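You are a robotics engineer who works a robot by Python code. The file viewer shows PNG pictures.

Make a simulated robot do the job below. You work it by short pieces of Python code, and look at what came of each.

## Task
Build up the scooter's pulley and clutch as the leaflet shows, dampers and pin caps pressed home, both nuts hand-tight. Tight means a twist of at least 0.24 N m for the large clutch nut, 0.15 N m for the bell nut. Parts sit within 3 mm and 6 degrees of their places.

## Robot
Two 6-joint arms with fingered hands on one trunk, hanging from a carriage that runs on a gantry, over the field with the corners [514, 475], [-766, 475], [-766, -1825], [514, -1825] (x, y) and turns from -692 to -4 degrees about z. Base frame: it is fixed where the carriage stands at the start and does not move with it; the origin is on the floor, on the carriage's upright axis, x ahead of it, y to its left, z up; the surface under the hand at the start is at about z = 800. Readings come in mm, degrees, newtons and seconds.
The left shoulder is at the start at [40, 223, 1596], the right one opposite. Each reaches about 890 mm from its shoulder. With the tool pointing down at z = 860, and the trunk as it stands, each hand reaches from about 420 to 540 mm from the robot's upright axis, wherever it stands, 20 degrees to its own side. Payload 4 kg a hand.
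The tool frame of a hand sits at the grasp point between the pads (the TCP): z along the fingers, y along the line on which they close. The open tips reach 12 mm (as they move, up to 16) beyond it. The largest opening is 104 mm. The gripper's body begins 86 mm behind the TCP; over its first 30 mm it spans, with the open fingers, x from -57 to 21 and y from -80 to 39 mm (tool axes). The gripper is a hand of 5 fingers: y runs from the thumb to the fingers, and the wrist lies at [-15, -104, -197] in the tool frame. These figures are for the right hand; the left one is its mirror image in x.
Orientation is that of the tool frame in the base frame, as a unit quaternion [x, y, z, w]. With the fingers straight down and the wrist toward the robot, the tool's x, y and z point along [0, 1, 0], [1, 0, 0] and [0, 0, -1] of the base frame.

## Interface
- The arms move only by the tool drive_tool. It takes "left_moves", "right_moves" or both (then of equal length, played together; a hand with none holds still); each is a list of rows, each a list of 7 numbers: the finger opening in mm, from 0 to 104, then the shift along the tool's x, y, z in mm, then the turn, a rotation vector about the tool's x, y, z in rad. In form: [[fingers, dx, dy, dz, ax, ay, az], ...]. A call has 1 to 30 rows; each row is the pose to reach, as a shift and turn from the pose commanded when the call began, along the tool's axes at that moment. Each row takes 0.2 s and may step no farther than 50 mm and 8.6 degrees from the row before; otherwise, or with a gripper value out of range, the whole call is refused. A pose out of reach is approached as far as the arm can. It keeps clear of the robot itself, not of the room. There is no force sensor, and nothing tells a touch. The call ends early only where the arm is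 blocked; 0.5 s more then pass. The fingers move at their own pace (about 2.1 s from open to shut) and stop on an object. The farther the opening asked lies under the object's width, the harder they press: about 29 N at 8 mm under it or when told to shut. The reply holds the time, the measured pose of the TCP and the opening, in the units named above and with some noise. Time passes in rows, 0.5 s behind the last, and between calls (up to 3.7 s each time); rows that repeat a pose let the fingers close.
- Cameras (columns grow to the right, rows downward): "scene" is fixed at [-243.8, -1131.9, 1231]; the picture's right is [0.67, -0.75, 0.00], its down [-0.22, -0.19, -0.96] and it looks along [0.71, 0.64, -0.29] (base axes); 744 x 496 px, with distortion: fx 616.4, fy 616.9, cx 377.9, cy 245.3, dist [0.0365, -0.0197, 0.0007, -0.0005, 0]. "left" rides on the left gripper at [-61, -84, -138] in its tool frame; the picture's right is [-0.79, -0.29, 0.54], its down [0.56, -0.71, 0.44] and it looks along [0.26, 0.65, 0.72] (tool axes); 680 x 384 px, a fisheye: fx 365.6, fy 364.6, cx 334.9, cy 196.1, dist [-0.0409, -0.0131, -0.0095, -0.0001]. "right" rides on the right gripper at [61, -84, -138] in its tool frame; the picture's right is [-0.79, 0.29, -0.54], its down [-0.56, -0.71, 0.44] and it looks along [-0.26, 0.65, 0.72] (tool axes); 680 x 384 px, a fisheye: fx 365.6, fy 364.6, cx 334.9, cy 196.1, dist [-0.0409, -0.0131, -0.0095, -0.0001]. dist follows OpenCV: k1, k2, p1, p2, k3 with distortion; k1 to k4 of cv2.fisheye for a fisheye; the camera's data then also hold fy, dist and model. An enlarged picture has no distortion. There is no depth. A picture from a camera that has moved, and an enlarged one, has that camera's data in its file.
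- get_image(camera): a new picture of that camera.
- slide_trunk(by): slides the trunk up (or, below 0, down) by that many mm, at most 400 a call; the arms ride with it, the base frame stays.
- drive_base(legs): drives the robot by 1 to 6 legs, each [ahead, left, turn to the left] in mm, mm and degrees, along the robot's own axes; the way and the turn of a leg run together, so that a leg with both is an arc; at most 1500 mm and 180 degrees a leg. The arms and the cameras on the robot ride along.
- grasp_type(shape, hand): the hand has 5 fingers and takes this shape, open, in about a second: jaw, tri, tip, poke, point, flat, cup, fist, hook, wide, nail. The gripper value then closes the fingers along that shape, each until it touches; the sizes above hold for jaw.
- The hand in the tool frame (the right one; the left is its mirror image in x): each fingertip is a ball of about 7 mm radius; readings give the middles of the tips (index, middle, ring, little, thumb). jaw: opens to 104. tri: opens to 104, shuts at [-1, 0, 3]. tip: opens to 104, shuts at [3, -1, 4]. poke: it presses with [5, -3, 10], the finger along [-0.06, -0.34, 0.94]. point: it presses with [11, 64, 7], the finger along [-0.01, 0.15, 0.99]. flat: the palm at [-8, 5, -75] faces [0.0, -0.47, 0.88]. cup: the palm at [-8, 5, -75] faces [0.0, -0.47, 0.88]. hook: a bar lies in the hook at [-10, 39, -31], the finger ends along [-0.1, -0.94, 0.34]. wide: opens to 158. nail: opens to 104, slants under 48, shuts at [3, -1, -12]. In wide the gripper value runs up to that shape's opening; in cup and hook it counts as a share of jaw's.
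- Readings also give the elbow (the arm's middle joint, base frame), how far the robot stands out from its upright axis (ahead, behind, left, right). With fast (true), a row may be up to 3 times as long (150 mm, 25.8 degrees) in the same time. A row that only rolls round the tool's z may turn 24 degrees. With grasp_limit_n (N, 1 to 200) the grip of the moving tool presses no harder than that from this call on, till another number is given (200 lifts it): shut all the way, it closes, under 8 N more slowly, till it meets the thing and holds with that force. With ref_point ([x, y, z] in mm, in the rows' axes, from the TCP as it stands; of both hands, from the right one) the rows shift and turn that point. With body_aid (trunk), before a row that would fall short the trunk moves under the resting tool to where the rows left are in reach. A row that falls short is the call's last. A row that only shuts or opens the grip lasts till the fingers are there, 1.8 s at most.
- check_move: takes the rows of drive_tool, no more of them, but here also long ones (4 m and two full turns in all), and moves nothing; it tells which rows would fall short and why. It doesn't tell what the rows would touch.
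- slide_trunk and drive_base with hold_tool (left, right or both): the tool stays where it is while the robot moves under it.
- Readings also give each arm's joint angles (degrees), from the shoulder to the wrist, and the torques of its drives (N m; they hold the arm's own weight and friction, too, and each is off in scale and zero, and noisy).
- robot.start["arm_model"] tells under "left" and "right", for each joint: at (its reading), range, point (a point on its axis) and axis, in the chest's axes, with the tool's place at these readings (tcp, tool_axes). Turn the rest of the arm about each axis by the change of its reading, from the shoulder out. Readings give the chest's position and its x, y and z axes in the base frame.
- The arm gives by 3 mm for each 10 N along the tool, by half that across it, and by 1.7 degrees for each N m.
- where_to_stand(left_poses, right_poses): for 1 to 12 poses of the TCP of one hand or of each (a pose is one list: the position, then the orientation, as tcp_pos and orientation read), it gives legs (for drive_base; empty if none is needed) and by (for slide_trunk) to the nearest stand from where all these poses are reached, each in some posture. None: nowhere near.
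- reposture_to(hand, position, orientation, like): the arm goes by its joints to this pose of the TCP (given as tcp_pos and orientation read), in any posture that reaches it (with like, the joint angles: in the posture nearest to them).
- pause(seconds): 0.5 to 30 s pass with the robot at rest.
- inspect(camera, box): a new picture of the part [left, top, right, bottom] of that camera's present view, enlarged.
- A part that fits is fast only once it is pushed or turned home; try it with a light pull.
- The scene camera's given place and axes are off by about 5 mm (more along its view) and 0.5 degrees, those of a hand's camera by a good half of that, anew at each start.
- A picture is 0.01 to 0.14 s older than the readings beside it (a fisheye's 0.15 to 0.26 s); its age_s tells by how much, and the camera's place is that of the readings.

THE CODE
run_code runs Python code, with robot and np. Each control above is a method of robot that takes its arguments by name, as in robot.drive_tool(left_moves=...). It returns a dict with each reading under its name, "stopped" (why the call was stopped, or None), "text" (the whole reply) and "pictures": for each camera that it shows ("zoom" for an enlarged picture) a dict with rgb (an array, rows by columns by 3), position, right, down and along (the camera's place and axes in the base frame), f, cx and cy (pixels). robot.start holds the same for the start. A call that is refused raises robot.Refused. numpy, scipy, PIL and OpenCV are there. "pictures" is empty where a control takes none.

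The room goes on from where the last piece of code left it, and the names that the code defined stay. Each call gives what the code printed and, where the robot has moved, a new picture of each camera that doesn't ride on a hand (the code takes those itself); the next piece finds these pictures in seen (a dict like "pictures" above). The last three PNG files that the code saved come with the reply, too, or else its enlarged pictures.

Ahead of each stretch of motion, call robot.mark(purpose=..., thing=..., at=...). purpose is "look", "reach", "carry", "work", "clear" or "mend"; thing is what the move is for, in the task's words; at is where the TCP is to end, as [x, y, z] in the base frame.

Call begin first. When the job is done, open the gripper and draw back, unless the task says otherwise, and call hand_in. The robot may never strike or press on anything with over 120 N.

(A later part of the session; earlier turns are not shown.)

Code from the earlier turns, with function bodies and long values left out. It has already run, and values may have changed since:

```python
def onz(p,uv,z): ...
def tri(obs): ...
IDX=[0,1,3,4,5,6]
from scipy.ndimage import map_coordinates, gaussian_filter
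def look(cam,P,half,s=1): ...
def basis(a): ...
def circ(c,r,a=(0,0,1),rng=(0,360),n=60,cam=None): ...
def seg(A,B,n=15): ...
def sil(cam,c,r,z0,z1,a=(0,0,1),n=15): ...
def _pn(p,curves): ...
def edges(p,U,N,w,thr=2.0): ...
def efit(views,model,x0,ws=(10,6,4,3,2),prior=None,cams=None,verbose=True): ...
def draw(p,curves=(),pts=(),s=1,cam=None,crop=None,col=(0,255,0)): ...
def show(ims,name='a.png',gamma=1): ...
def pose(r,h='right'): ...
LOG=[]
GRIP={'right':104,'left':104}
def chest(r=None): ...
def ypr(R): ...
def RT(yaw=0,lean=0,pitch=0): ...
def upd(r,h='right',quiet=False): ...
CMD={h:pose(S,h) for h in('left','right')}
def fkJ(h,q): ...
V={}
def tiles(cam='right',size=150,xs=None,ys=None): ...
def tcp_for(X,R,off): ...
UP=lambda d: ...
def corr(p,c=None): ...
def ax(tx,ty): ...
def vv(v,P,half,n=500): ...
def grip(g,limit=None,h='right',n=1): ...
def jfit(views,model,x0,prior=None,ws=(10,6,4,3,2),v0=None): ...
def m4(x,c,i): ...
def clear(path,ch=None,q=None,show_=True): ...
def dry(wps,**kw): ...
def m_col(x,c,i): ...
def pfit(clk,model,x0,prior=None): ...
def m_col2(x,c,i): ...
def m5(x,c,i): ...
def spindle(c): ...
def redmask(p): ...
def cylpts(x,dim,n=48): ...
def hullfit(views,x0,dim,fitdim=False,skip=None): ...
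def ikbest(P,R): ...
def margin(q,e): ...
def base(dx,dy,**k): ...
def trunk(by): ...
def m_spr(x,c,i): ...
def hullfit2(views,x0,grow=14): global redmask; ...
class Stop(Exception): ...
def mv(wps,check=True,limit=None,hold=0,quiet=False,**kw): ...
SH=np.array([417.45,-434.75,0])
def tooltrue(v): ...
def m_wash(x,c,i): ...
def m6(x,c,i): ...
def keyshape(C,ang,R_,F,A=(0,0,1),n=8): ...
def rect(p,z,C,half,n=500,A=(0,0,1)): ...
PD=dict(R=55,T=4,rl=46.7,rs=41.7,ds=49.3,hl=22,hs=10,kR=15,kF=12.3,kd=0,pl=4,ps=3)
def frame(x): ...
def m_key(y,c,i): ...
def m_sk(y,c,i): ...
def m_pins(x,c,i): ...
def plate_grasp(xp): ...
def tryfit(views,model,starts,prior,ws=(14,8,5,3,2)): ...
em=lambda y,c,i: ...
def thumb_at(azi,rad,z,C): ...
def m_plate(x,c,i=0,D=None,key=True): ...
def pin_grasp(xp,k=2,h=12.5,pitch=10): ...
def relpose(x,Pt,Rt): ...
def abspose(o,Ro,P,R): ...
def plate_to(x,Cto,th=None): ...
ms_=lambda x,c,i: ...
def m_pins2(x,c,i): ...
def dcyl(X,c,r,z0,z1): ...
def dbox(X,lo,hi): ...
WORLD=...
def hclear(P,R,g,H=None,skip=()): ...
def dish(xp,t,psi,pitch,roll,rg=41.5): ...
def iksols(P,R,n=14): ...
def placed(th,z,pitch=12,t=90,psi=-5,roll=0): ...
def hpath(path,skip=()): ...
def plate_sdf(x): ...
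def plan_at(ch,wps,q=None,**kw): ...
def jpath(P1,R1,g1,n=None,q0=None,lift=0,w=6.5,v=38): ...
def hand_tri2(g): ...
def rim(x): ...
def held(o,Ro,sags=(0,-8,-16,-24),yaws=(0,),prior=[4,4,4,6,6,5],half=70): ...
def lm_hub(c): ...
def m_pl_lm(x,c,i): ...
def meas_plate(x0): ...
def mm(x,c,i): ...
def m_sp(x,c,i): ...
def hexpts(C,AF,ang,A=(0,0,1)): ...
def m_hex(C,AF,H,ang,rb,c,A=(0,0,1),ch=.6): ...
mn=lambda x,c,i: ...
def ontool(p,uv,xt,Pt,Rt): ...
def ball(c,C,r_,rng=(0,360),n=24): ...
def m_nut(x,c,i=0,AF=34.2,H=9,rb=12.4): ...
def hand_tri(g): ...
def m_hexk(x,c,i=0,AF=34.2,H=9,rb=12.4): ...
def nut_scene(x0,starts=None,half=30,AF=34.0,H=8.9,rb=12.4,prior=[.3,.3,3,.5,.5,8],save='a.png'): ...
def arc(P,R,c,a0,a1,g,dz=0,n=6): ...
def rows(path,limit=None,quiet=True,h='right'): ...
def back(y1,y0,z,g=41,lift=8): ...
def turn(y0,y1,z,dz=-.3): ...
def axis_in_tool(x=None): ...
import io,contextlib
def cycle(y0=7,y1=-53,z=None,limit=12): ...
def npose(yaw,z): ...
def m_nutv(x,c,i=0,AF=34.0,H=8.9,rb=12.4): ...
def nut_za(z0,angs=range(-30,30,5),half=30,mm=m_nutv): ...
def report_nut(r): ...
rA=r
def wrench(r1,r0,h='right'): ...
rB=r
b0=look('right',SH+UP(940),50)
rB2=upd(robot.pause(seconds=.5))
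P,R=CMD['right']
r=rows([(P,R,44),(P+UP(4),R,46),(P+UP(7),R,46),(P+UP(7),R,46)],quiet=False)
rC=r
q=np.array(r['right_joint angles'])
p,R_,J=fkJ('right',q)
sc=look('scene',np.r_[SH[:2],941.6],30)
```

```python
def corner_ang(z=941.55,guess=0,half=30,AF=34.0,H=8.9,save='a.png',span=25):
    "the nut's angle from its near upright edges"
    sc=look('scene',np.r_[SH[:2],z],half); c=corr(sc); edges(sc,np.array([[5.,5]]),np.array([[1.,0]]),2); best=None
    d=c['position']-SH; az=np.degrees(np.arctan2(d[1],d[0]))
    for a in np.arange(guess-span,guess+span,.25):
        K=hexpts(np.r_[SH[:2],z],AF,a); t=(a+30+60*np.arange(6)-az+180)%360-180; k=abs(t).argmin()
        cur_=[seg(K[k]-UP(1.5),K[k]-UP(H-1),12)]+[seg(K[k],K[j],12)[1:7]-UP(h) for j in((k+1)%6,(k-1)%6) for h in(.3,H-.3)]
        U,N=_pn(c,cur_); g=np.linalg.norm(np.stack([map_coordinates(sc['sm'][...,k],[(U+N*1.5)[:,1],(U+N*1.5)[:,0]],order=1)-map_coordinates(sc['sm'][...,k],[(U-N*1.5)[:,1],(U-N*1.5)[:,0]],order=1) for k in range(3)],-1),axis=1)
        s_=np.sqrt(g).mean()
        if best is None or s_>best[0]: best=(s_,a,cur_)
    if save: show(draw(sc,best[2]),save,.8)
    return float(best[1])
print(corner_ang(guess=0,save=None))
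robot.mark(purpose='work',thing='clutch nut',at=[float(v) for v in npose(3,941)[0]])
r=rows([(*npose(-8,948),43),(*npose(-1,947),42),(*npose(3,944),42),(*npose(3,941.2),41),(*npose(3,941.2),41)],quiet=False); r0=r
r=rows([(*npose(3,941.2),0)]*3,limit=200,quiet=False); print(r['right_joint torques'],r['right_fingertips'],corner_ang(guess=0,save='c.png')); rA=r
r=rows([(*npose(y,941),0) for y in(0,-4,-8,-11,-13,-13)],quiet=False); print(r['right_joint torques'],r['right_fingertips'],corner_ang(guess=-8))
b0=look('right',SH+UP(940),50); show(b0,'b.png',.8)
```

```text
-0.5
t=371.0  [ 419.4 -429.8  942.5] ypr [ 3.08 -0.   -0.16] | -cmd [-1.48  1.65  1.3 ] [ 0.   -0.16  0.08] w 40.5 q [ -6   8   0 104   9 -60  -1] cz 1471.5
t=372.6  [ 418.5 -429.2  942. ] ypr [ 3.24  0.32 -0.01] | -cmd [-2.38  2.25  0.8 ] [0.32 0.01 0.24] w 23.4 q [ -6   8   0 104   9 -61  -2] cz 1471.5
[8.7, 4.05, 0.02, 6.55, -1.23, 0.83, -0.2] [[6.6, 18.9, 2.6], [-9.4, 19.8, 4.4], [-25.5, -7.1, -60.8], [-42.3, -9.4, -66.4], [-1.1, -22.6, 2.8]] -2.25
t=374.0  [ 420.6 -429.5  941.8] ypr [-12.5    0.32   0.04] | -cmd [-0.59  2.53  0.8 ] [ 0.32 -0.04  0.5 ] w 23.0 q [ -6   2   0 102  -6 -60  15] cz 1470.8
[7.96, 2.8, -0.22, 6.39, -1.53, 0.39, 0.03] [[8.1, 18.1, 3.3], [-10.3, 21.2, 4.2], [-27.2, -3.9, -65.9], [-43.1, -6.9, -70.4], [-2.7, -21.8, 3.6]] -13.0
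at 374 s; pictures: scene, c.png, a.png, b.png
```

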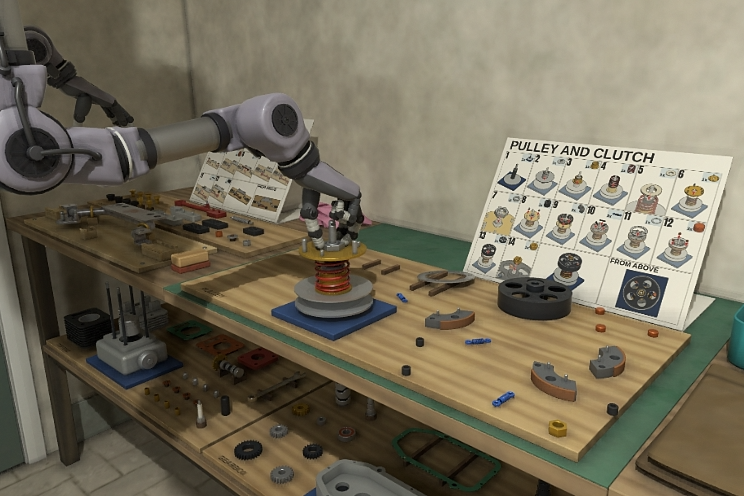

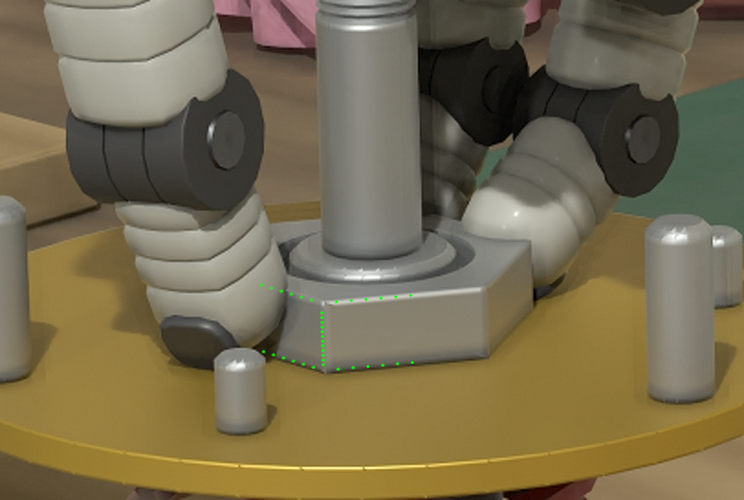

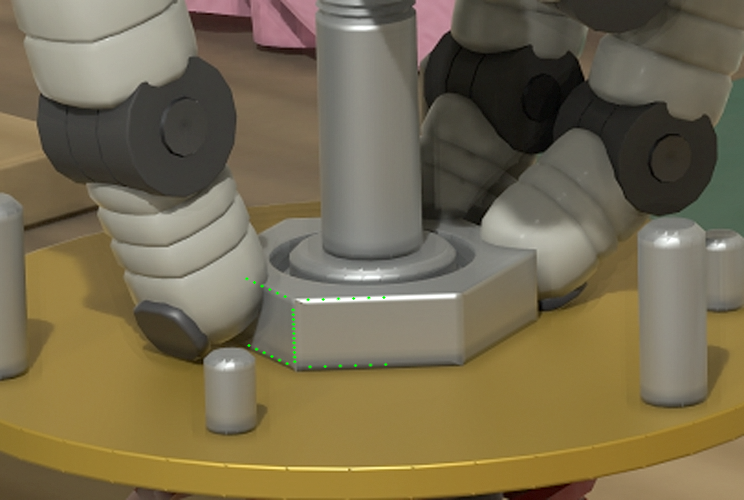

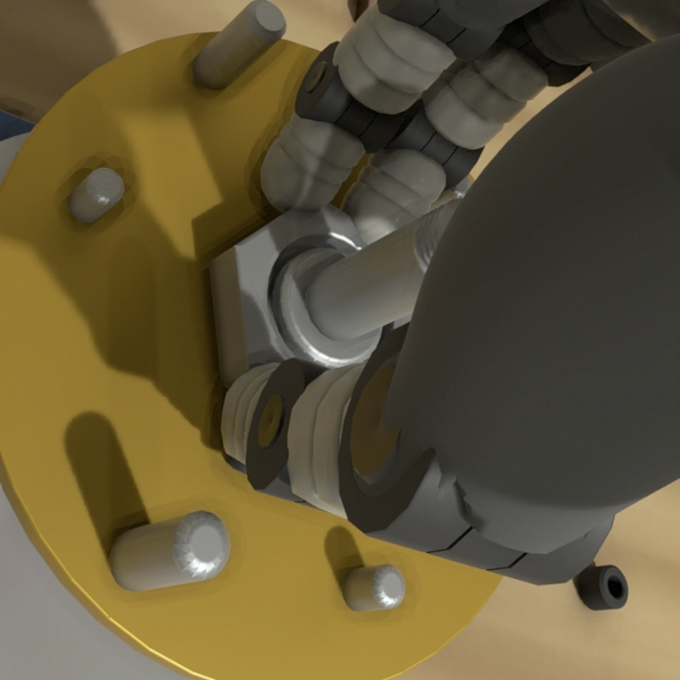

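```python
def plate_ang():
    sc=look('scene',SH+UP(935),62)
    with contextlib.redirect_stdout(io.StringIO()):
        x=tryfit([sc],lambda x,c,i:m_plate(x,c,i,key=False),[np.r_[SH[:2],932.7,0,0,a] for a in(156,153,150,147)],prior=[.5,.5,.3,.3,.3,5],ws=(5,3,2))
    return x
yc=-13; an=-13.
for k in range(3):
    r=rows([(*npose(yc-d,940.8),0) for d in(3,7,10,10)],quiet=False); yc-=10
    a2=corner_ang(guess=an-5,span=12,save='abc'[k]+'.png'); print(r['right_joint torques'],np.array(r['right_fingertips'])[[0,1,4]].ravel(),a2,plate_ang())
    if an-a2<3: an=a2; break
    an=a2
```

```text
t=375.1  [ 421.8 -429.4  941.8] ypr [-22.17   0.16   0.03] | -cmd [0.5  3.03 1.  ] [ 0.16 -0.03  0.83] w 23.3 q [ -5  -1   0 100 -15 -61  25] cz 1470.8
[6.85, 2.48, -0.32, 6.04, -1.56, -0.13, 0.03] [  8.1  18.1   3.3 -10.3  21.2   4.2  -2.7 -21.8   3.6] -20.25 [ 417.4  -434.92  932.54    0.15    0.13  153.2 ]
t=375.9  [ 421.2 -428.7  942.1] ypr [-31.59   0.57   0.08] | -cmd [-0.14  4.15  1.3 ] [ 0.52 -0.24  1.41] w 22.8 q [ -4  -3   0  98 -23 -62  36] cz 1470.8
[7.06, 2.19, -0.37, 6.75, -1.98, -0.63, 0.07] [  7.1  18.9   4.3 -10.3  21.2   4.2  -3.  -21.5   2.9] -25.5 [ 417.43 -434.83  932.6     0.1    -0.01  153.18]
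t=376.9  [ 420.5 -431.1  942.2] ypr [-41.74   0.06  -0.15] | -cmd [-0.8   2.16  1.4 ] [-0.06 -0.15  1.26] w 22.8 q [ -3  -5   0  96 -31 -65  46] cz 1471.8
[5.89, 0.91, -0.47, 5.6, -1.76, -1.07, 0.17] [  7.1  18.9   4.3 -10.3  21.2   4.2  -2.4 -21.6   3.1] -33.5 [ 417.37 -434.84  932.56    0.13    0.02  153.06]
at 377 s; pictures: scene, a.png, b.png, c.png
```

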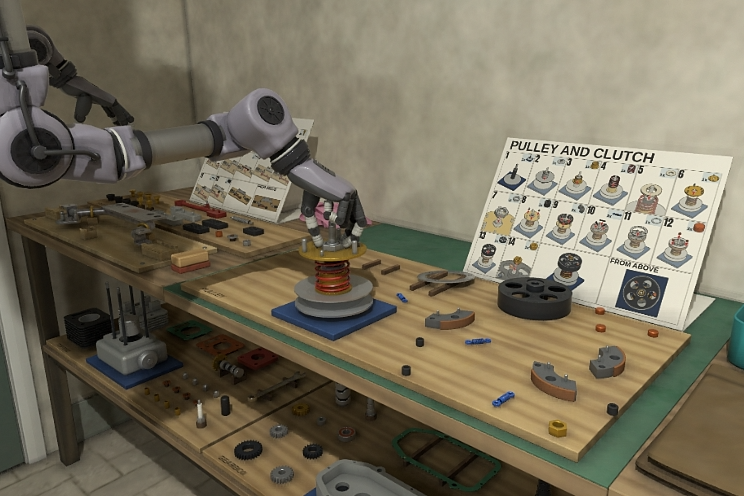

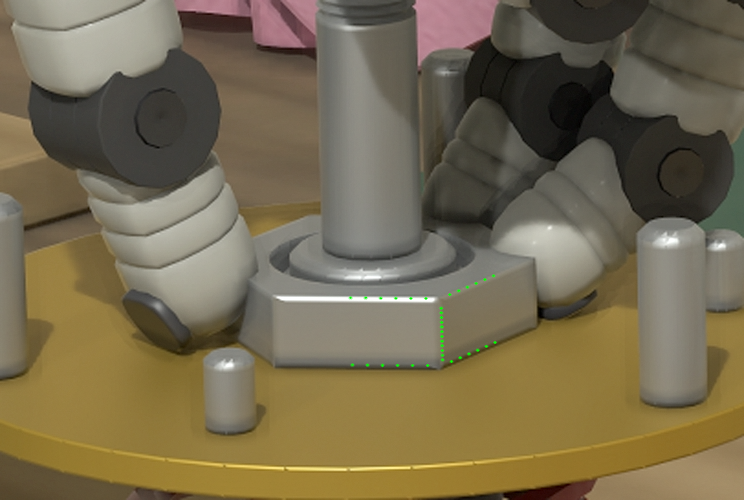

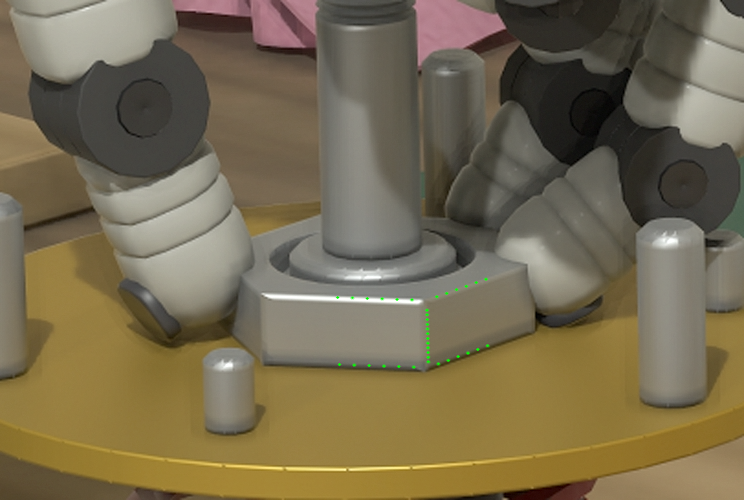

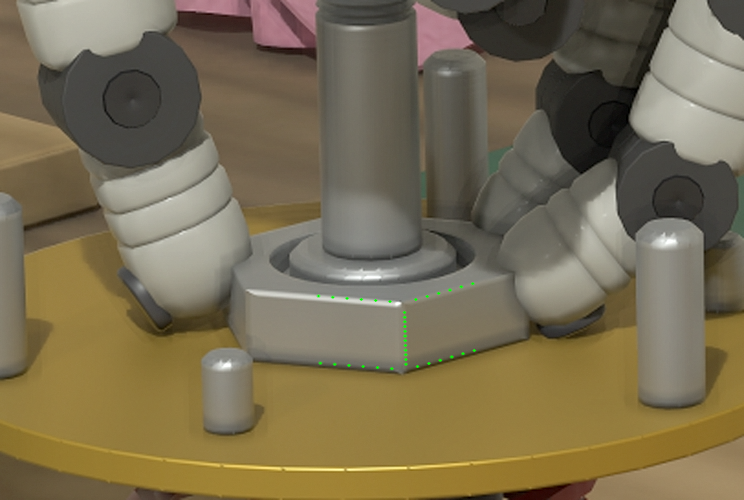

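```python
r=rows([(*npose(yc-d,940.8),0) for d in(3,7,10,12.5,12.5)],quiet=False); yc-=12.5; rB=r
a2=corner_ang(guess=an-5,span=12); print(r['right_joint torques'],np.array(r['right_fingertips'])[[0,1,4]].ravel(),a2,plate_ang())
free=[l for l in LOG if abs(ypr(pose(l)[1])[0]+53.8)<1 and 260<l['clock']<356]
T0=np.array([l['right_joint torques'] for l in free]); print(len(free),T0.mean(0),T0.std(0))
def wrench2(r1,t0,sT,h='right'):
    q=np.array(r1[h+'_joint angles']); p,R,J=fkJ(h,q); J=np.vstack([J[:3]/1000,J[3:]/200]).T; dt=(np.array(r1[h+'_joint torques'])-t0)[IDX]
    S0=np.diag(np.array([10,10,10,.12,.12,1.])**2); K=S0@J.T@np.linalg.inv(J@S0@J.T+np.diag(np.array(sT)**2)); return K@-dt,np.sqrt(np.diag(S0-K@J@S0))
print(wrench2(r,T0.mean(0),[.5,.5,.4,.15,.15,.04]))
```

```text
t=378.0  [ 417.9 -436.6  941.5] ypr [-54.36  -0.4   -0.11] | -cmd [-3.25 -2.84  0.7 ] [-0.32  0.26  1.14] w 22.7 q [ -1  -7   0  92 -38 -70  59] cz 1471.8
[10.32, -2.16, 0.05, 5.88, -0.31, 0.88, 0.44] [  7.   19.8   4.3 -10.1  19.6   3.2   0.8 -23.2   2.9] -34.75 [ 417.4  -434.83  932.58    0.11    0.01  153.07]
17 [ 8.02 -0.21 -0.09  7.2  -1.79 -0.67 -0.21] [0.63 0.57 0.15 0.43 0.29 0.23 0.05]
(array([-10.3 ,  -2.52,   7.85,  -0.01,   0.01,   0.4 ]), array([1.  , 0.97, 1.16, 0.11, 0.11, 0.08]))
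at 378 s; pictures: scene, a.png
```

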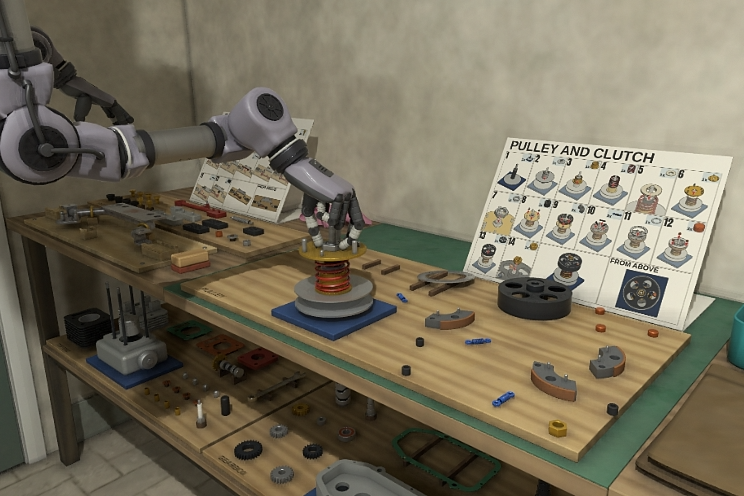

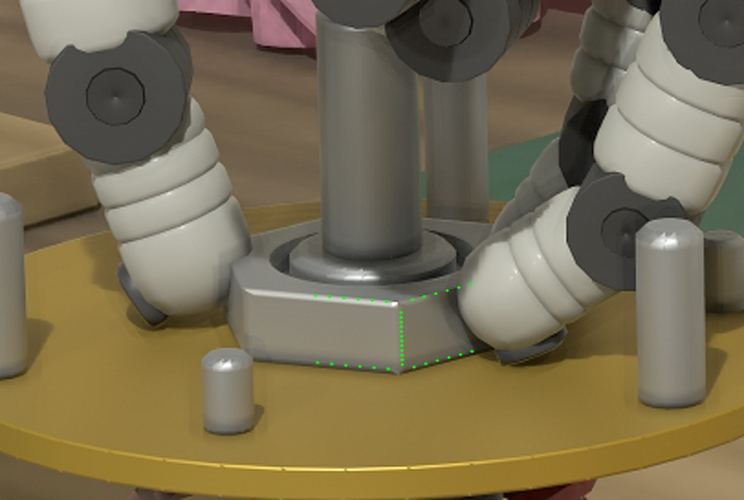

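```python
P,R=CMD['right']
r=rows([(P,R,37),(*npose(-52,946),41),(*npose(-45,947.5),42),(*npose(-38,947),42),(*npose(-32,944.5),42),(*npose(-31,941.8),41),(*npose(-31,941.8),41)],quiet=False); r0=r
an=corner_ang(guess=-38,span=14,save='a.png'); print(an,r['right_joint torques'])
r=rows([(*npose(-31,941.8),0)]*3,limit=200,quiet=False); print(r['right_joint torques'],np.array(r['right_fingertips'])[[0,1,4]].ravel(),corner_ang(guess=an,span=10,save=None)); rA=r
yc=-31
for k in range(2):
    r=rows([(*npose(yc-d,941.6),0) for d in(3,7,10,10)],quiet=False); yc-=10
    a2=corner_ang(guess=an-5,span=12,save='bc'[k]+'.png'); print(r['right_joint torques'],np.array(r['right_fingertips'])[[0,1,4]].ravel(),a2); an=a2
```

```text
t=380.7  [ 420.2 -431.1  941.9] ypr [-30.77  -0.1    0.06] | -cmd [-1.13  1.67  0.1 ] [-0.06  0.1   0.23] w 41.4 q [ -5  -3   0  99 -23 -62  35] cz 1471.7
-34.25 [7.64, 0.52, 0.12, 7.22, -1.16, 0.42, -0.07]
t=381.8  [ 420.2 -430.9  942. ] ypr [-30.82  -0.1    0.06] | -cmd [-1.13  1.87  0.2 ] [-0.06  0.1   0.18] w 30.0 q [ -5  -3   0  99 -23 -62  35] cz 1471.7
[7.46, 0.69, -0.2, 6.64, -1.21, 0.33, -0.13] [  6.8  22.4   4.5 -10.   21.1   3.7   0.7 -22.    3.3] -34.25
t=383.0  [ 421.7 -430.2  943.4] ypr [-40.05  -0.11   0.3 ] | -cmd [0.39 2.98 1.8 ] [0.11 0.3  0.95] w 24.0 q [ -3  -5   0  96 -30 -65  44] cz 1471.5
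[5.71, 1.68, -0.05, 6.34, -1.55, -0.69, -0.06] [  7.9  20.1   4.   -9.7  22.1   4.2  -4.  -20.4   2.8] -35.25
t=384.3  [ 422.3 -433.1  946.7] ypr [-50.23   0.25  -0.33] | -cmd [1.08 0.49 5.1 ] [-0.1  -0.4   0.77] w 18.9 q [ -1  -7   0  94 -36 -69  55] cz 1471.6
[3.94, -1.11, 0.18, 3.39, -0.16, -1.21, -0.03] [  7.   12.8   2.7  -9.6  18.1   4.5  -0.5 -15.5   2.1] -37.0
at 384 s; pictures: scene, a.png, b.png, c.png
```

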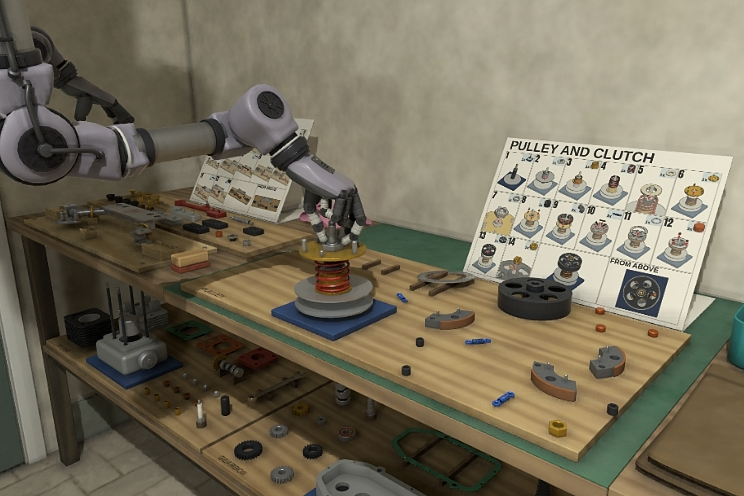

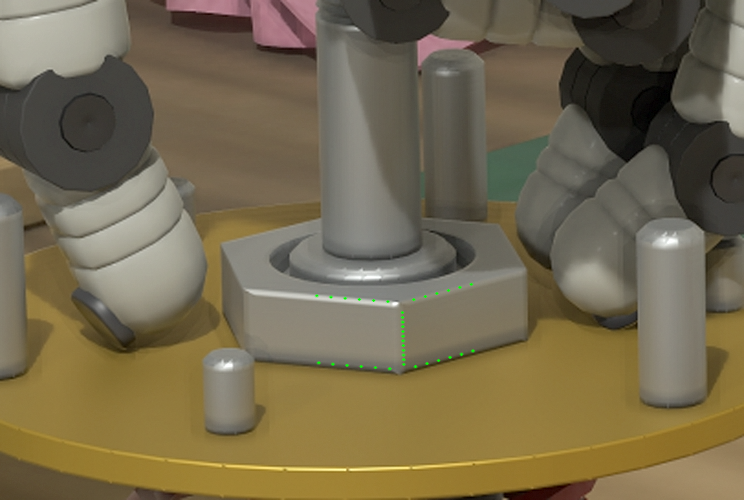

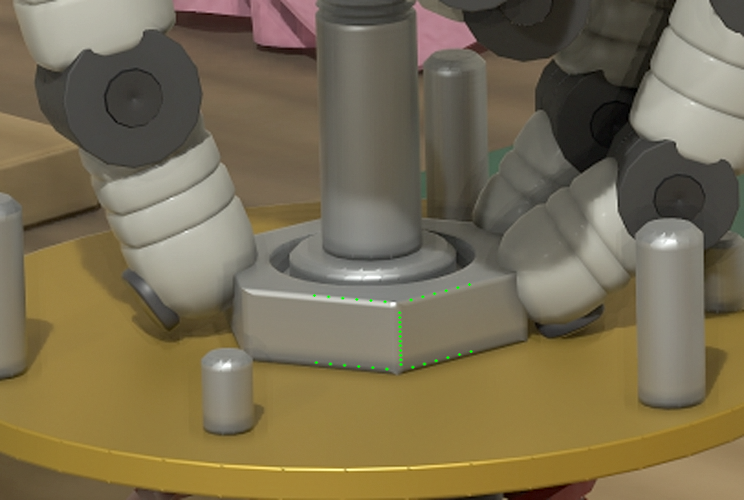

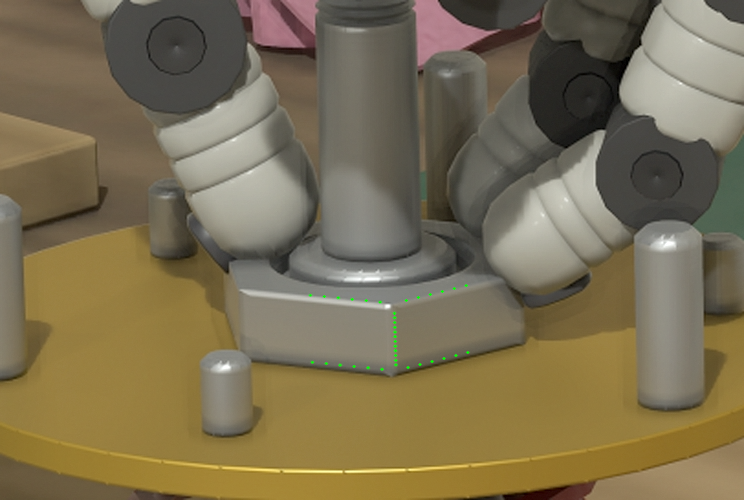

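```python
def m_cyl(C,r_,H,c,A=(0,0,1),rb=None,ch=.4,bottom=True):
    "C: middle of the top face"
    _,_,A=basis(A); C=np.array(C,float); o=[circ(C-A*ch*.5,r_-ch*.3,A,rng=(105,255),cam=c,n=14)]+sil(c,C,r_,-H+1,-1,A,n=8)
    if bottom: o.append(circ(C-A*(H-ch*.5),r_-ch*.3,A,rng=(-75,75),cam=c,n=14))
    if rb: o.append(circ(C,rb,A,n=16))
    return o
DM=[]; ims=[]
for p_ in((418,-620),(342,-657),(437,-903)):
    sc=look('scene',np.r_[p_,822],20); ims.append(sc)
show([draw(s,m_cyl(np.r_[p_,827],6,11,corr(s),rb=3))[:,170:574] for s,p_ in zip(ims,((418,-620),(342,-657),(437,-903)))],'a.png',.6)
b0=vv('pre',[418,-620,822],16,400); show(draw(b0,m_cyl([418,-620,827],6,11,corr(b0),rb=3)),'b.png',.6)
```

```text
at 384 s; pictures: a.png, b.png
```

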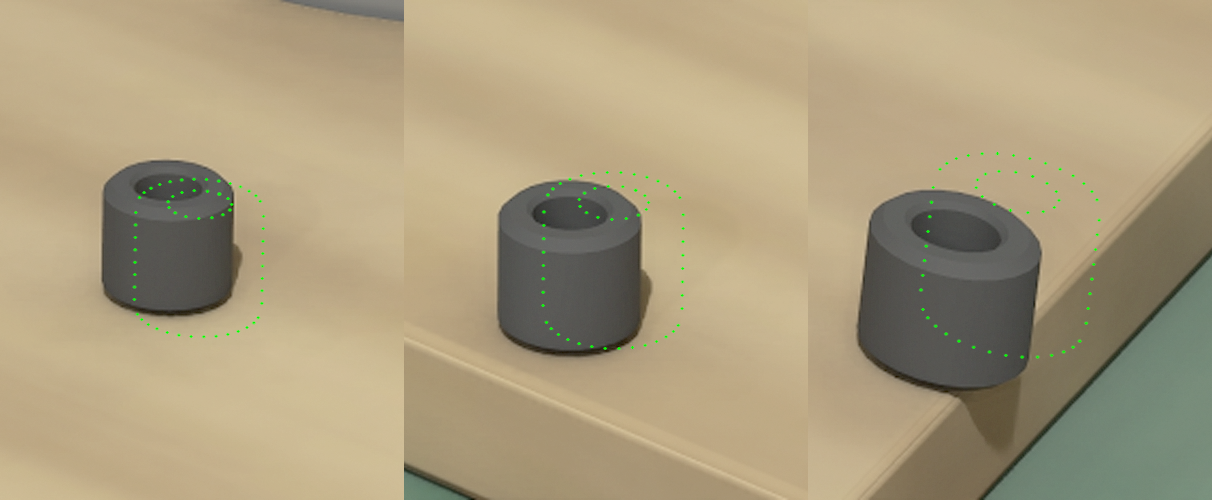

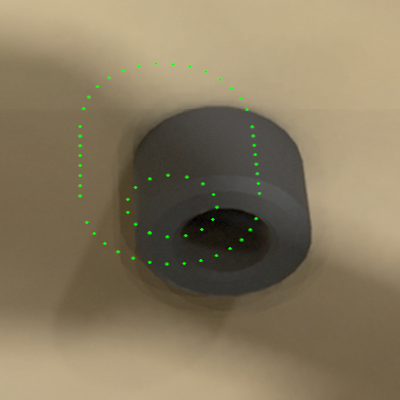

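```python
def m_damp(x,c,i=0,r_=6.1,H=11,rb=3.2,bottom=True):
    A=ax(*x[3:5]) if len(x)>4 else np.array([0,0,1.]); C=np.array(x[:3],float)
    o=[circ(C-A*.8,r_,A,rng=(80,115),cam=c,n=4),circ(C-A*.8,r_,A,rng=(245,280),cam=c,n=4),circ(C,r_-.8,A,rng=(140,220),cam=c,n=8),circ(C-A*.3,rb,A,n=16)]+sil(c,C,r_,-H+1.3,-1.3,A,n=8)
    if bottom: o.append(circ(C-A*(H-.8),r_,A,rng=(-75,75),cam=c,n=14))
    return o
g0=[onz(corr(s),np.array(u,float),827) for s,u in zip(ims,((337,187),(335,212),(318,230)))]; print(g0)
x=efit([ims[0],b0],lambda x,c,i:m_damp(x[:3],c,i,*x[3:6]),np.r_[g0[0],6.1,11,3.2],ws=(14,8,5,3,2))
DM=[x[:3]]; DP=x[3:6]
for s,g in zip(ims[1:],g0[1:]): DM.append(efit([s],lambda x,c,i:m_damp(x,c,i,*DP),np.r_[g[:2],DM[0][2]],prior=[9,9,.05],ws=(10,6,3,2)))
show([draw(s,m_damp(d,corr(s),0,*DP))[:,170:574] for s,d in zip(ims,DM)]+[draw(b0,m_damp(DM[0],corr(b0),0,*DP))],'a.png',.6)
XP=plate_ang(); print(XP); WORLD['plate']=plate_sdf(XP)
C,A,pt=frame(XP); SP=[pt(PD['rs'],120*k+PD['ds'],0) for k in range(3)]; LP=[pt(PD['rl'],120*k,0) for k in range(3)]; print(SP,LP)
for nm,P in dict(d1=DM[0],d2=DM[1],d3=DM[2],S1=SP[0]+UP(12),S2=SP[1]+UP(12),S3=SP[2]+UP(12)).items():
    for ch in(chest(),[0,-230,1472],[0,-400,1472]):
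        print(nm,ch[1],[int(margin(*ikbest(P-np.array(ch),RT(y)))) for y in(-120,-90,-60,-44,-20,0,20,50,80)],end=' | ')
    print()
```

```text
[array([ 418.88, -615.45,  827.  ]), array([ 338.13, -655.24,  827.  ]), array([ 428.49, -901.67,  827.  ])]
fit [ 419.7  -614.78  826.79    6.11   11.45    3.02] ['69% in, med 0.58', '51% in, med 1.01']
fit [ 338.76 -654.78  826.79] ['85% in, med 0.51']
fit [ 429.26 -901.32  826.79] ['62% in, med 0.64']
[ 417.23 -434.92  932.4     0.08   -0.    152.91]
[array([ 378.23, -450.59,  932.45]), array([ 450.3 , -460.86,  932.35]), array([ 423.16, -393.31,  932.39])] [array([ 375.35, -413.49,  932.46]), array([ 419.62, -481.9 ,  932.39]), array([ 456.72, -409.36,  932.34])]
d1 -125.9 [2, 30, 37, 29, 22, 24, 33, -99, -99] | d1 -230 [24, 23, 26, 28, 27, 27, 33, 47, 35] | d1 -400 [7, 6, 7, 8, 11, 15, 20, 26, 28] | 
d2 -125.9 [34, 40, 36, 26, 17, 19, 29, 29, -99] | d2 -230 [26, 29, 32, 33, 22, 21, 26, 45, 37] | d2 -400 [9, 8, 9, 11, 15, 20, 26, 34, 35] | 
d3 -125.9 [-99, -99, -99, -99, -99, -99, -99, -99, -99] | d3 -230 [-99, -99, -99, -99, -99, -99, -99, -99, -99] | d3 -400 [12, 34, 37, 28, 21, 23, 33, -99, -99] | 
S1 -125.9 [7, 15, 17, 20, 27, 33, 33, 39, 26] | S1 -230 [2, -99, -99, -99, 4, 11, 19, 30, 21] | S1 -400 [-99, -99, -99, -99, -99, -99, -99, -99, 0] | 
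S2 -125.9 [11, 17, 19, 22, 27, 34, 40, 41, 23] | S2 -230 [6, 4, 4, 5, 9, 15, 22, 30, 21] | S2 -400 [-99, -99, -99, -99, -99, -99, -99, 0, 6] | 
S3 -125.9 [8, 8, 9, 10, 16, 22, 29, 37, 22] | S3 -230 [-99, -99, -99, -99, -99, 1, 8, 17, 19] | S3 -400 [-99, -99, -99, -99, -99, -99, -99, -99, -99] |
at 384 s; pictures: a.png
```

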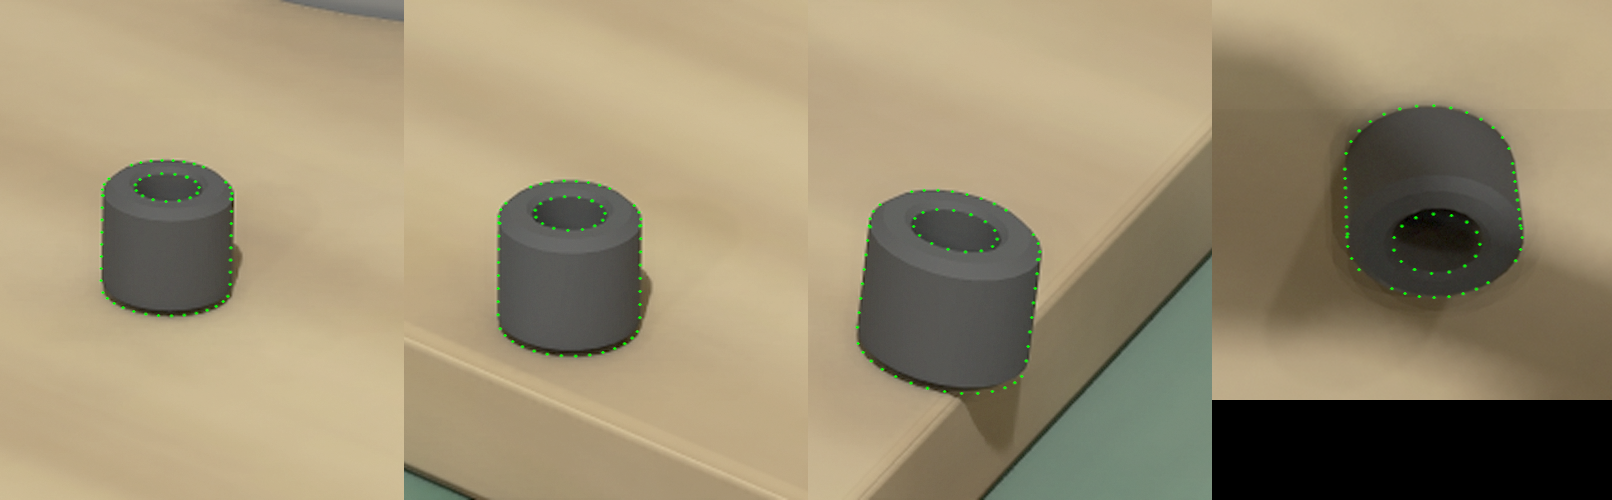

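```python
DP=[6.07,11.0,3.1]; DM=[np.r_[d[:2],827.0] for d in DM]
P,R=CMD['right']; Rd=RT(-44)
robot.mark(purpose='clear',thing='clutch nut',at=[float(P[0]),float(P[1]),1005.])
r=rows([(P+UP(3),R,36),(P+UP(10),R,38)])
robot.mark(purpose='reach',thing='damper',at=[float(v) for v in DM[0]])
wps=[(P+UP(66),R,40,25),([420,-540,1000],Rd,40),(DM[0]+UP(55),Rd,40)]
path=dry(wps,blend=14); print(hpath(path[1:]))
r=mv(wps,blend=14)
r=upd(robot.grasp_type(shape='tip',hand='right')); GRIP['right']=104; print(r['right_fingertips'])
```

```text
11 rows; ik err 0.0 q [ -3.  -8.  77. -36. -79.  48.] [  0.  20. 105.  -9. -51.  53.] step 8.0 {'spindle': (11, 'tip'), 'sleeve': (14, 'tip'), 'hub': (25, 'tip'), 'plate': (-1, 'tip')}
every row is in reach
{'spindle': 12.5, 'plate': 28.0}
t=388.3  [ 419.5 -614.5  880.5] ypr [-43.95  -0.02   0.26] | -cmd [-0.2   0.28 -1.5 ] [0.17 0.2  0.05] w 38.4 q [  0  20   0  76  -9 -50  53] cz 1471.5
t=389.2  [ 419.6 -614.1  880.6] ypr [-43.95  -0.02   0.26] | -cmd [-0.1   0.68 -1.4 ] [0.17 0.2  0.05] w 97.3 q [  0  20   0  76  -9 -50  53] cz 1471.5
[[11.1, 57.1, 3.3], [-10.7, -3.7, -45.7], [-25.9, -7.6, -55.0], [-42.0, -8.7, -61.7], [0.5, -57.6, 1.6]]
at 389 s; pictures: scene
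```

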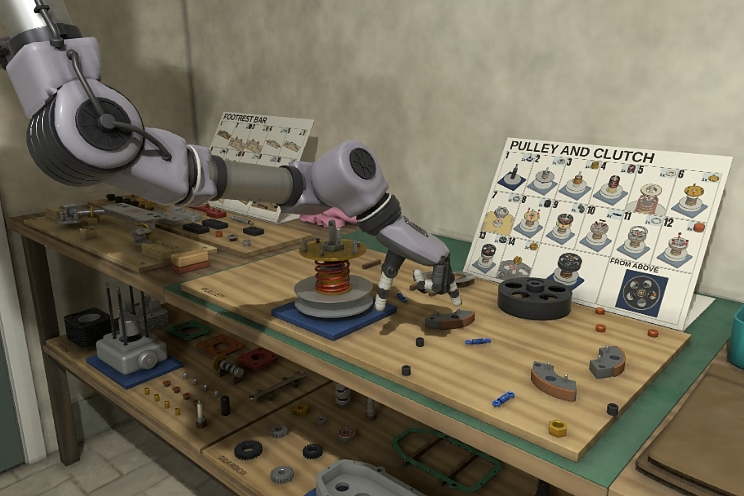

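```python
sc=look('scene',SH+UP(945),62); XP=efit([sc],lambda x,c,i:m_plate(x,c,i,key=False),XP,prior=[.4,.4,1,1,1,2],ws=(4,3,2)); show(draw(sc,m_plate(XP,corr(sc),key=False)+spindle(0)),'c.png',.8)
print(corner_ang(guess=-37,span=8,save=None))
V['d1']=tiles('right',size=130,xs=[0,110,220,330,440,550],ys=[0,85,170,254])
Pd=tcp_for(DM[0],Rd,[3,-1,0]); 
r=mv([(Pd+UP(35),Rd,40,5),(Pd+UP(15),Rd,22,6)],hold=2); print(r['right_fingertips'])
def tipfit(X,half=30):
    sc=look('scene',X,half); b=look('right',X,half+8); b['vp']=np.zeros(6); return sc,b
sc,b0=tipfit(DM[0]+UP(12))
jfit([b0],lambda x,c,i:m_damp(DM[0],c,i,*DP),[0.],ws=(20,14,8,5,3,2)); Pt,Rt=tooltrue(b0); print('true-cmd',Pt-CMD['right'][0])
TT=np.array(r['right_fingertips'])@Rt.T+Pt
show(draw(sc,m_damp(DM[0],corr(sc),0,*DP),TT),'a.png',.8); show(draw(b0,m_damp(DM[0],corr(b0),0,*DP),TT),'b.png',.8)
```

```text
fit [ 417.19 -434.8   932.61    0.04    0.09  153.15] ['89% in, med 0.24']
-37.75
t=398.5  [ 419.  -617.   842.9] ypr [-43.95  -0.02   0.26] | -cmd [0.66 0.64 0.9 ] [0.17 0.2  0.05] w 21.4 q [  2  18   0  66 -12 -42  55] cz 1471.5
[[7.3, 16.3, 4.0], [-9.8, -4.0, -47.0], [-25.9, -7.6, -55.0], [-42.0, -8.7, -61.7], [0.9, -17.8, 2.7]]
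fit [ 0.    0.    0.   -0.    1.19 -0.8   0.68] ['61% in, med 0.60']
true-cmd [ 1.2  -0.88  1.47]
at 399 s; pictures: scene, c.png, a.png, b.png
```

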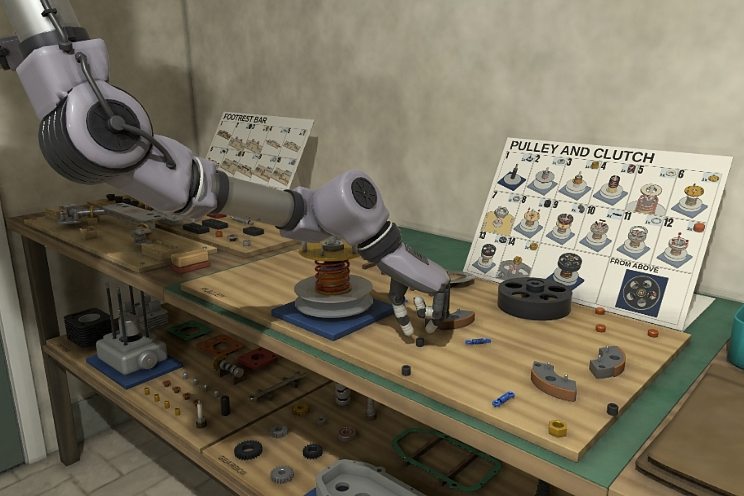

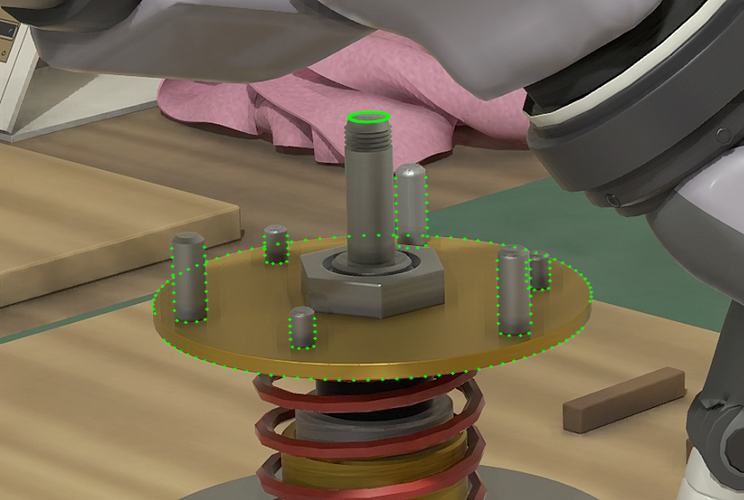

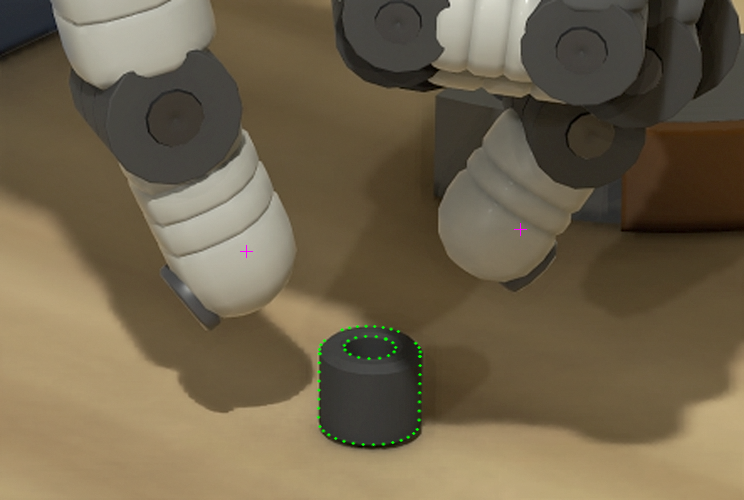

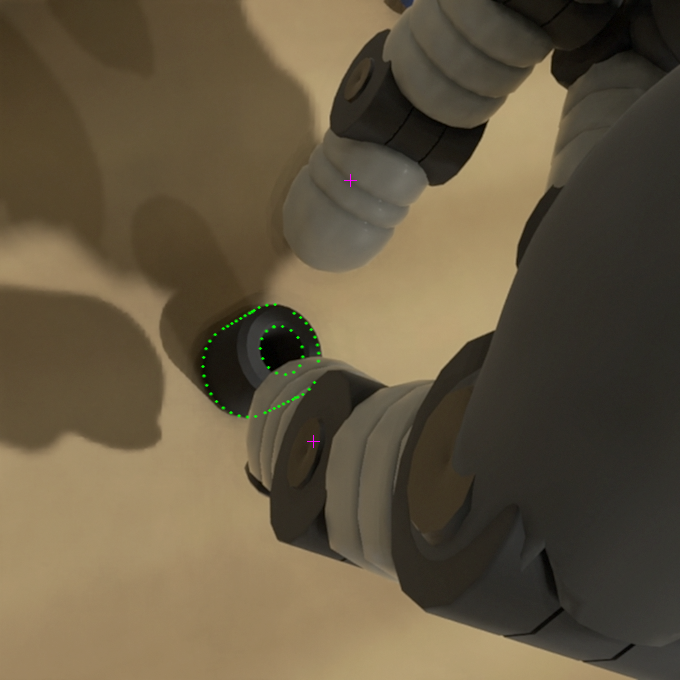

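```python
X,res=tri([(corr(sc),np.array([497,224.])),(corr(b0),np.array([338,218.]))]); print(Rt.T@(X-Pt),res)
print(ontool(sc,(233,253),.9,Pt,Rt),ontool(sc,(175,118),-8,Pt,Rt),ontool(sc,(590,134),0,Pt,Rt),'nail',ontool(sc,(208,329),0,Pt,Rt),ontool(sc,(516,291),6,Pt,Rt))
print('damper',Rt.T@(DM[0]-Pt))
show(draw(b0,[ball(corr(b0),Pt+Rt@[xx,-19.3,3],8) for xx in(0,)]+[ball(corr(b0),X,7)]),'b.png',.8)
```

```text
[ 6.89 12.13  3.94] [1.54 1.54]
[  0.9  -19.39   2.95] [ -8.   -27.64 -18.77] [  0.    23.16 -11.47] nail [  0.   -22.38  12.36] [ 6.   15.78 11.55]
damper [ 2.81 -2.41 16.48]
at 399 s; pictures: b.png
```

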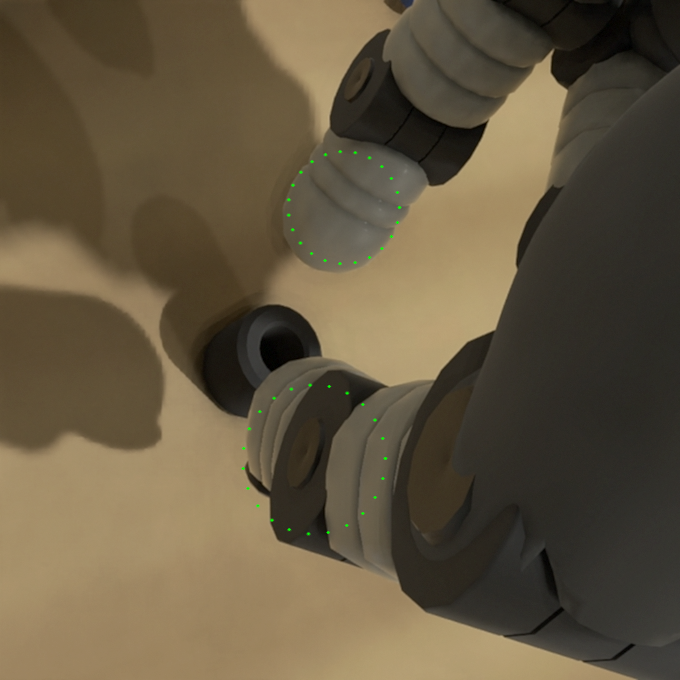

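```python
r=upd(robot.pause(seconds=.5)); print(r['right_fingertips'])
sc,b0=tipfit(DM[0]+UP(12))
jfit([b0],lambda x,c,i:m_damp(DM[0],c,i,*DP),[0.],ws=(20,14,8,5,3,2)); Pt,Rt=tooltrue(b0); print('true-cmd',Pt-CMD['right'][0])
TT=np.array(r['right_fingertips'])@Rt.T+Pt
show(draw(sc,[ball(corr(sc),TT[0],7),ball(corr(sc),TT[4],8)],TT),'a.png',.8); show(draw(b0,m_damp(DM[0],corr(b0),0,*DP)+[ball(corr(b0),TT[0],7),ball(corr(b0),TT[4],8)],TT),'b.png',.8)
```

```text
t=399.0  [ 418.8 -617.   842.8] ypr [-43.95  -0.02   0.26] | -cmd [0.46 0.64 0.8 ] [0.17 0.2  0.05] w 21.7 q [  2  18   0  66 -12 -42  55] cz 1471.5
[[7.3, 16.3, 4.0], [-9.8, -4.0, -47.0], [-25.9, -7.6, -55.0], [-42.0, -8.7, -61.7], [-0.3, -19.4, 4.0]]
fit [ 0.    0.    0.   -0.    1.   -0.61  1.21] ['67% in, med 0.69']
true-cmd [ 1.04 -1.04  0.8 ]
at 399 s; pictures: scene, a.png, b.png
```

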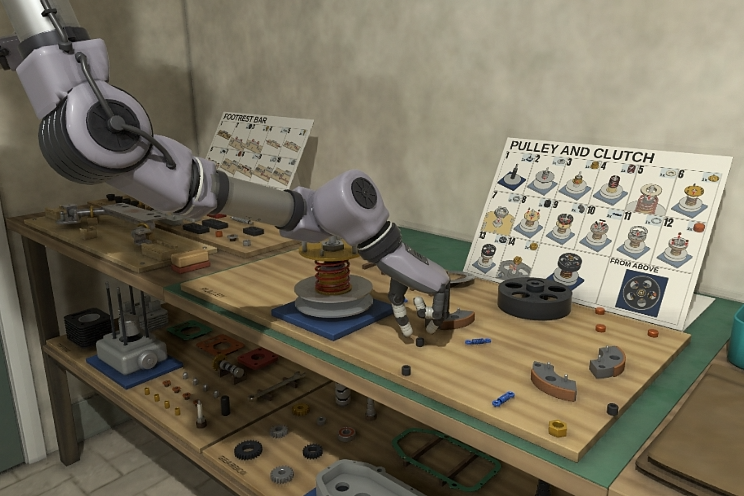

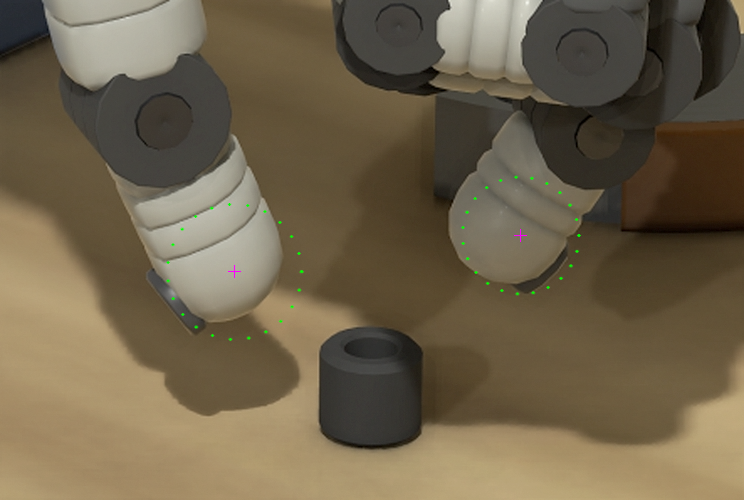

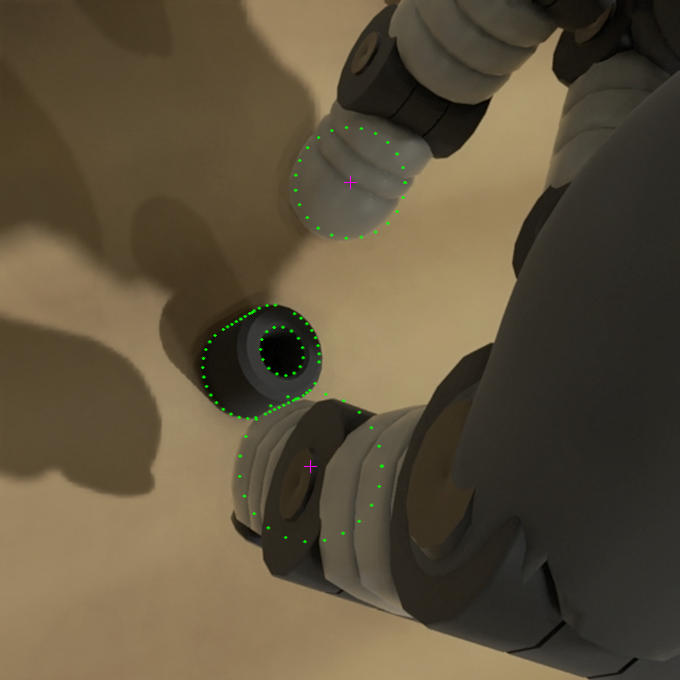

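```python
_tt0=tooltrue
def tooltrue(v):
    P,R=_tt0(v); return P+R@[.3,-1.9,-.3],R
Pd=np.r_[(Pd+Rd@[-.9,.3,0])[:2],826.7]
r=mv([(Pd+UP(4),Rd,22,6),(Pd,Rd,22,3)],blend=1)
r=grip(0,limit=7,n=2)
sc,b0=tipfit(DM[0],22); show(draw(sc,m_damp(DM[0],corr(sc),0,*DP)),'a.png',.7); show(b0,'b.png',.7)
```

```text
t=400.5  [ 418.3 -617.8  825.9] ypr [-43.95   0.09   0.21] | -cmd [ 0.37  0.69 -0.8 ] [0.21 0.09 0.05] w 21.8 q [  4  17   0  61 -14 -39  56] cz 1471.5
t=402.2  [ 417.9 -617.9  825.7] ypr [-43.95  -0.02   0.26] | -cmd [-0.03  0.59 -1.  ] [0.17 0.2  0.05] w 8.9 q [  4  17   0  61 -14 -39  56] cz 1471.5
   tips [[5.9, 9.6, 4.3], [-10.5, -3.9, -54.0]] [-1.4, -11.7, 2.8]
at 402 s; pictures: scene, a.png, b.png
```

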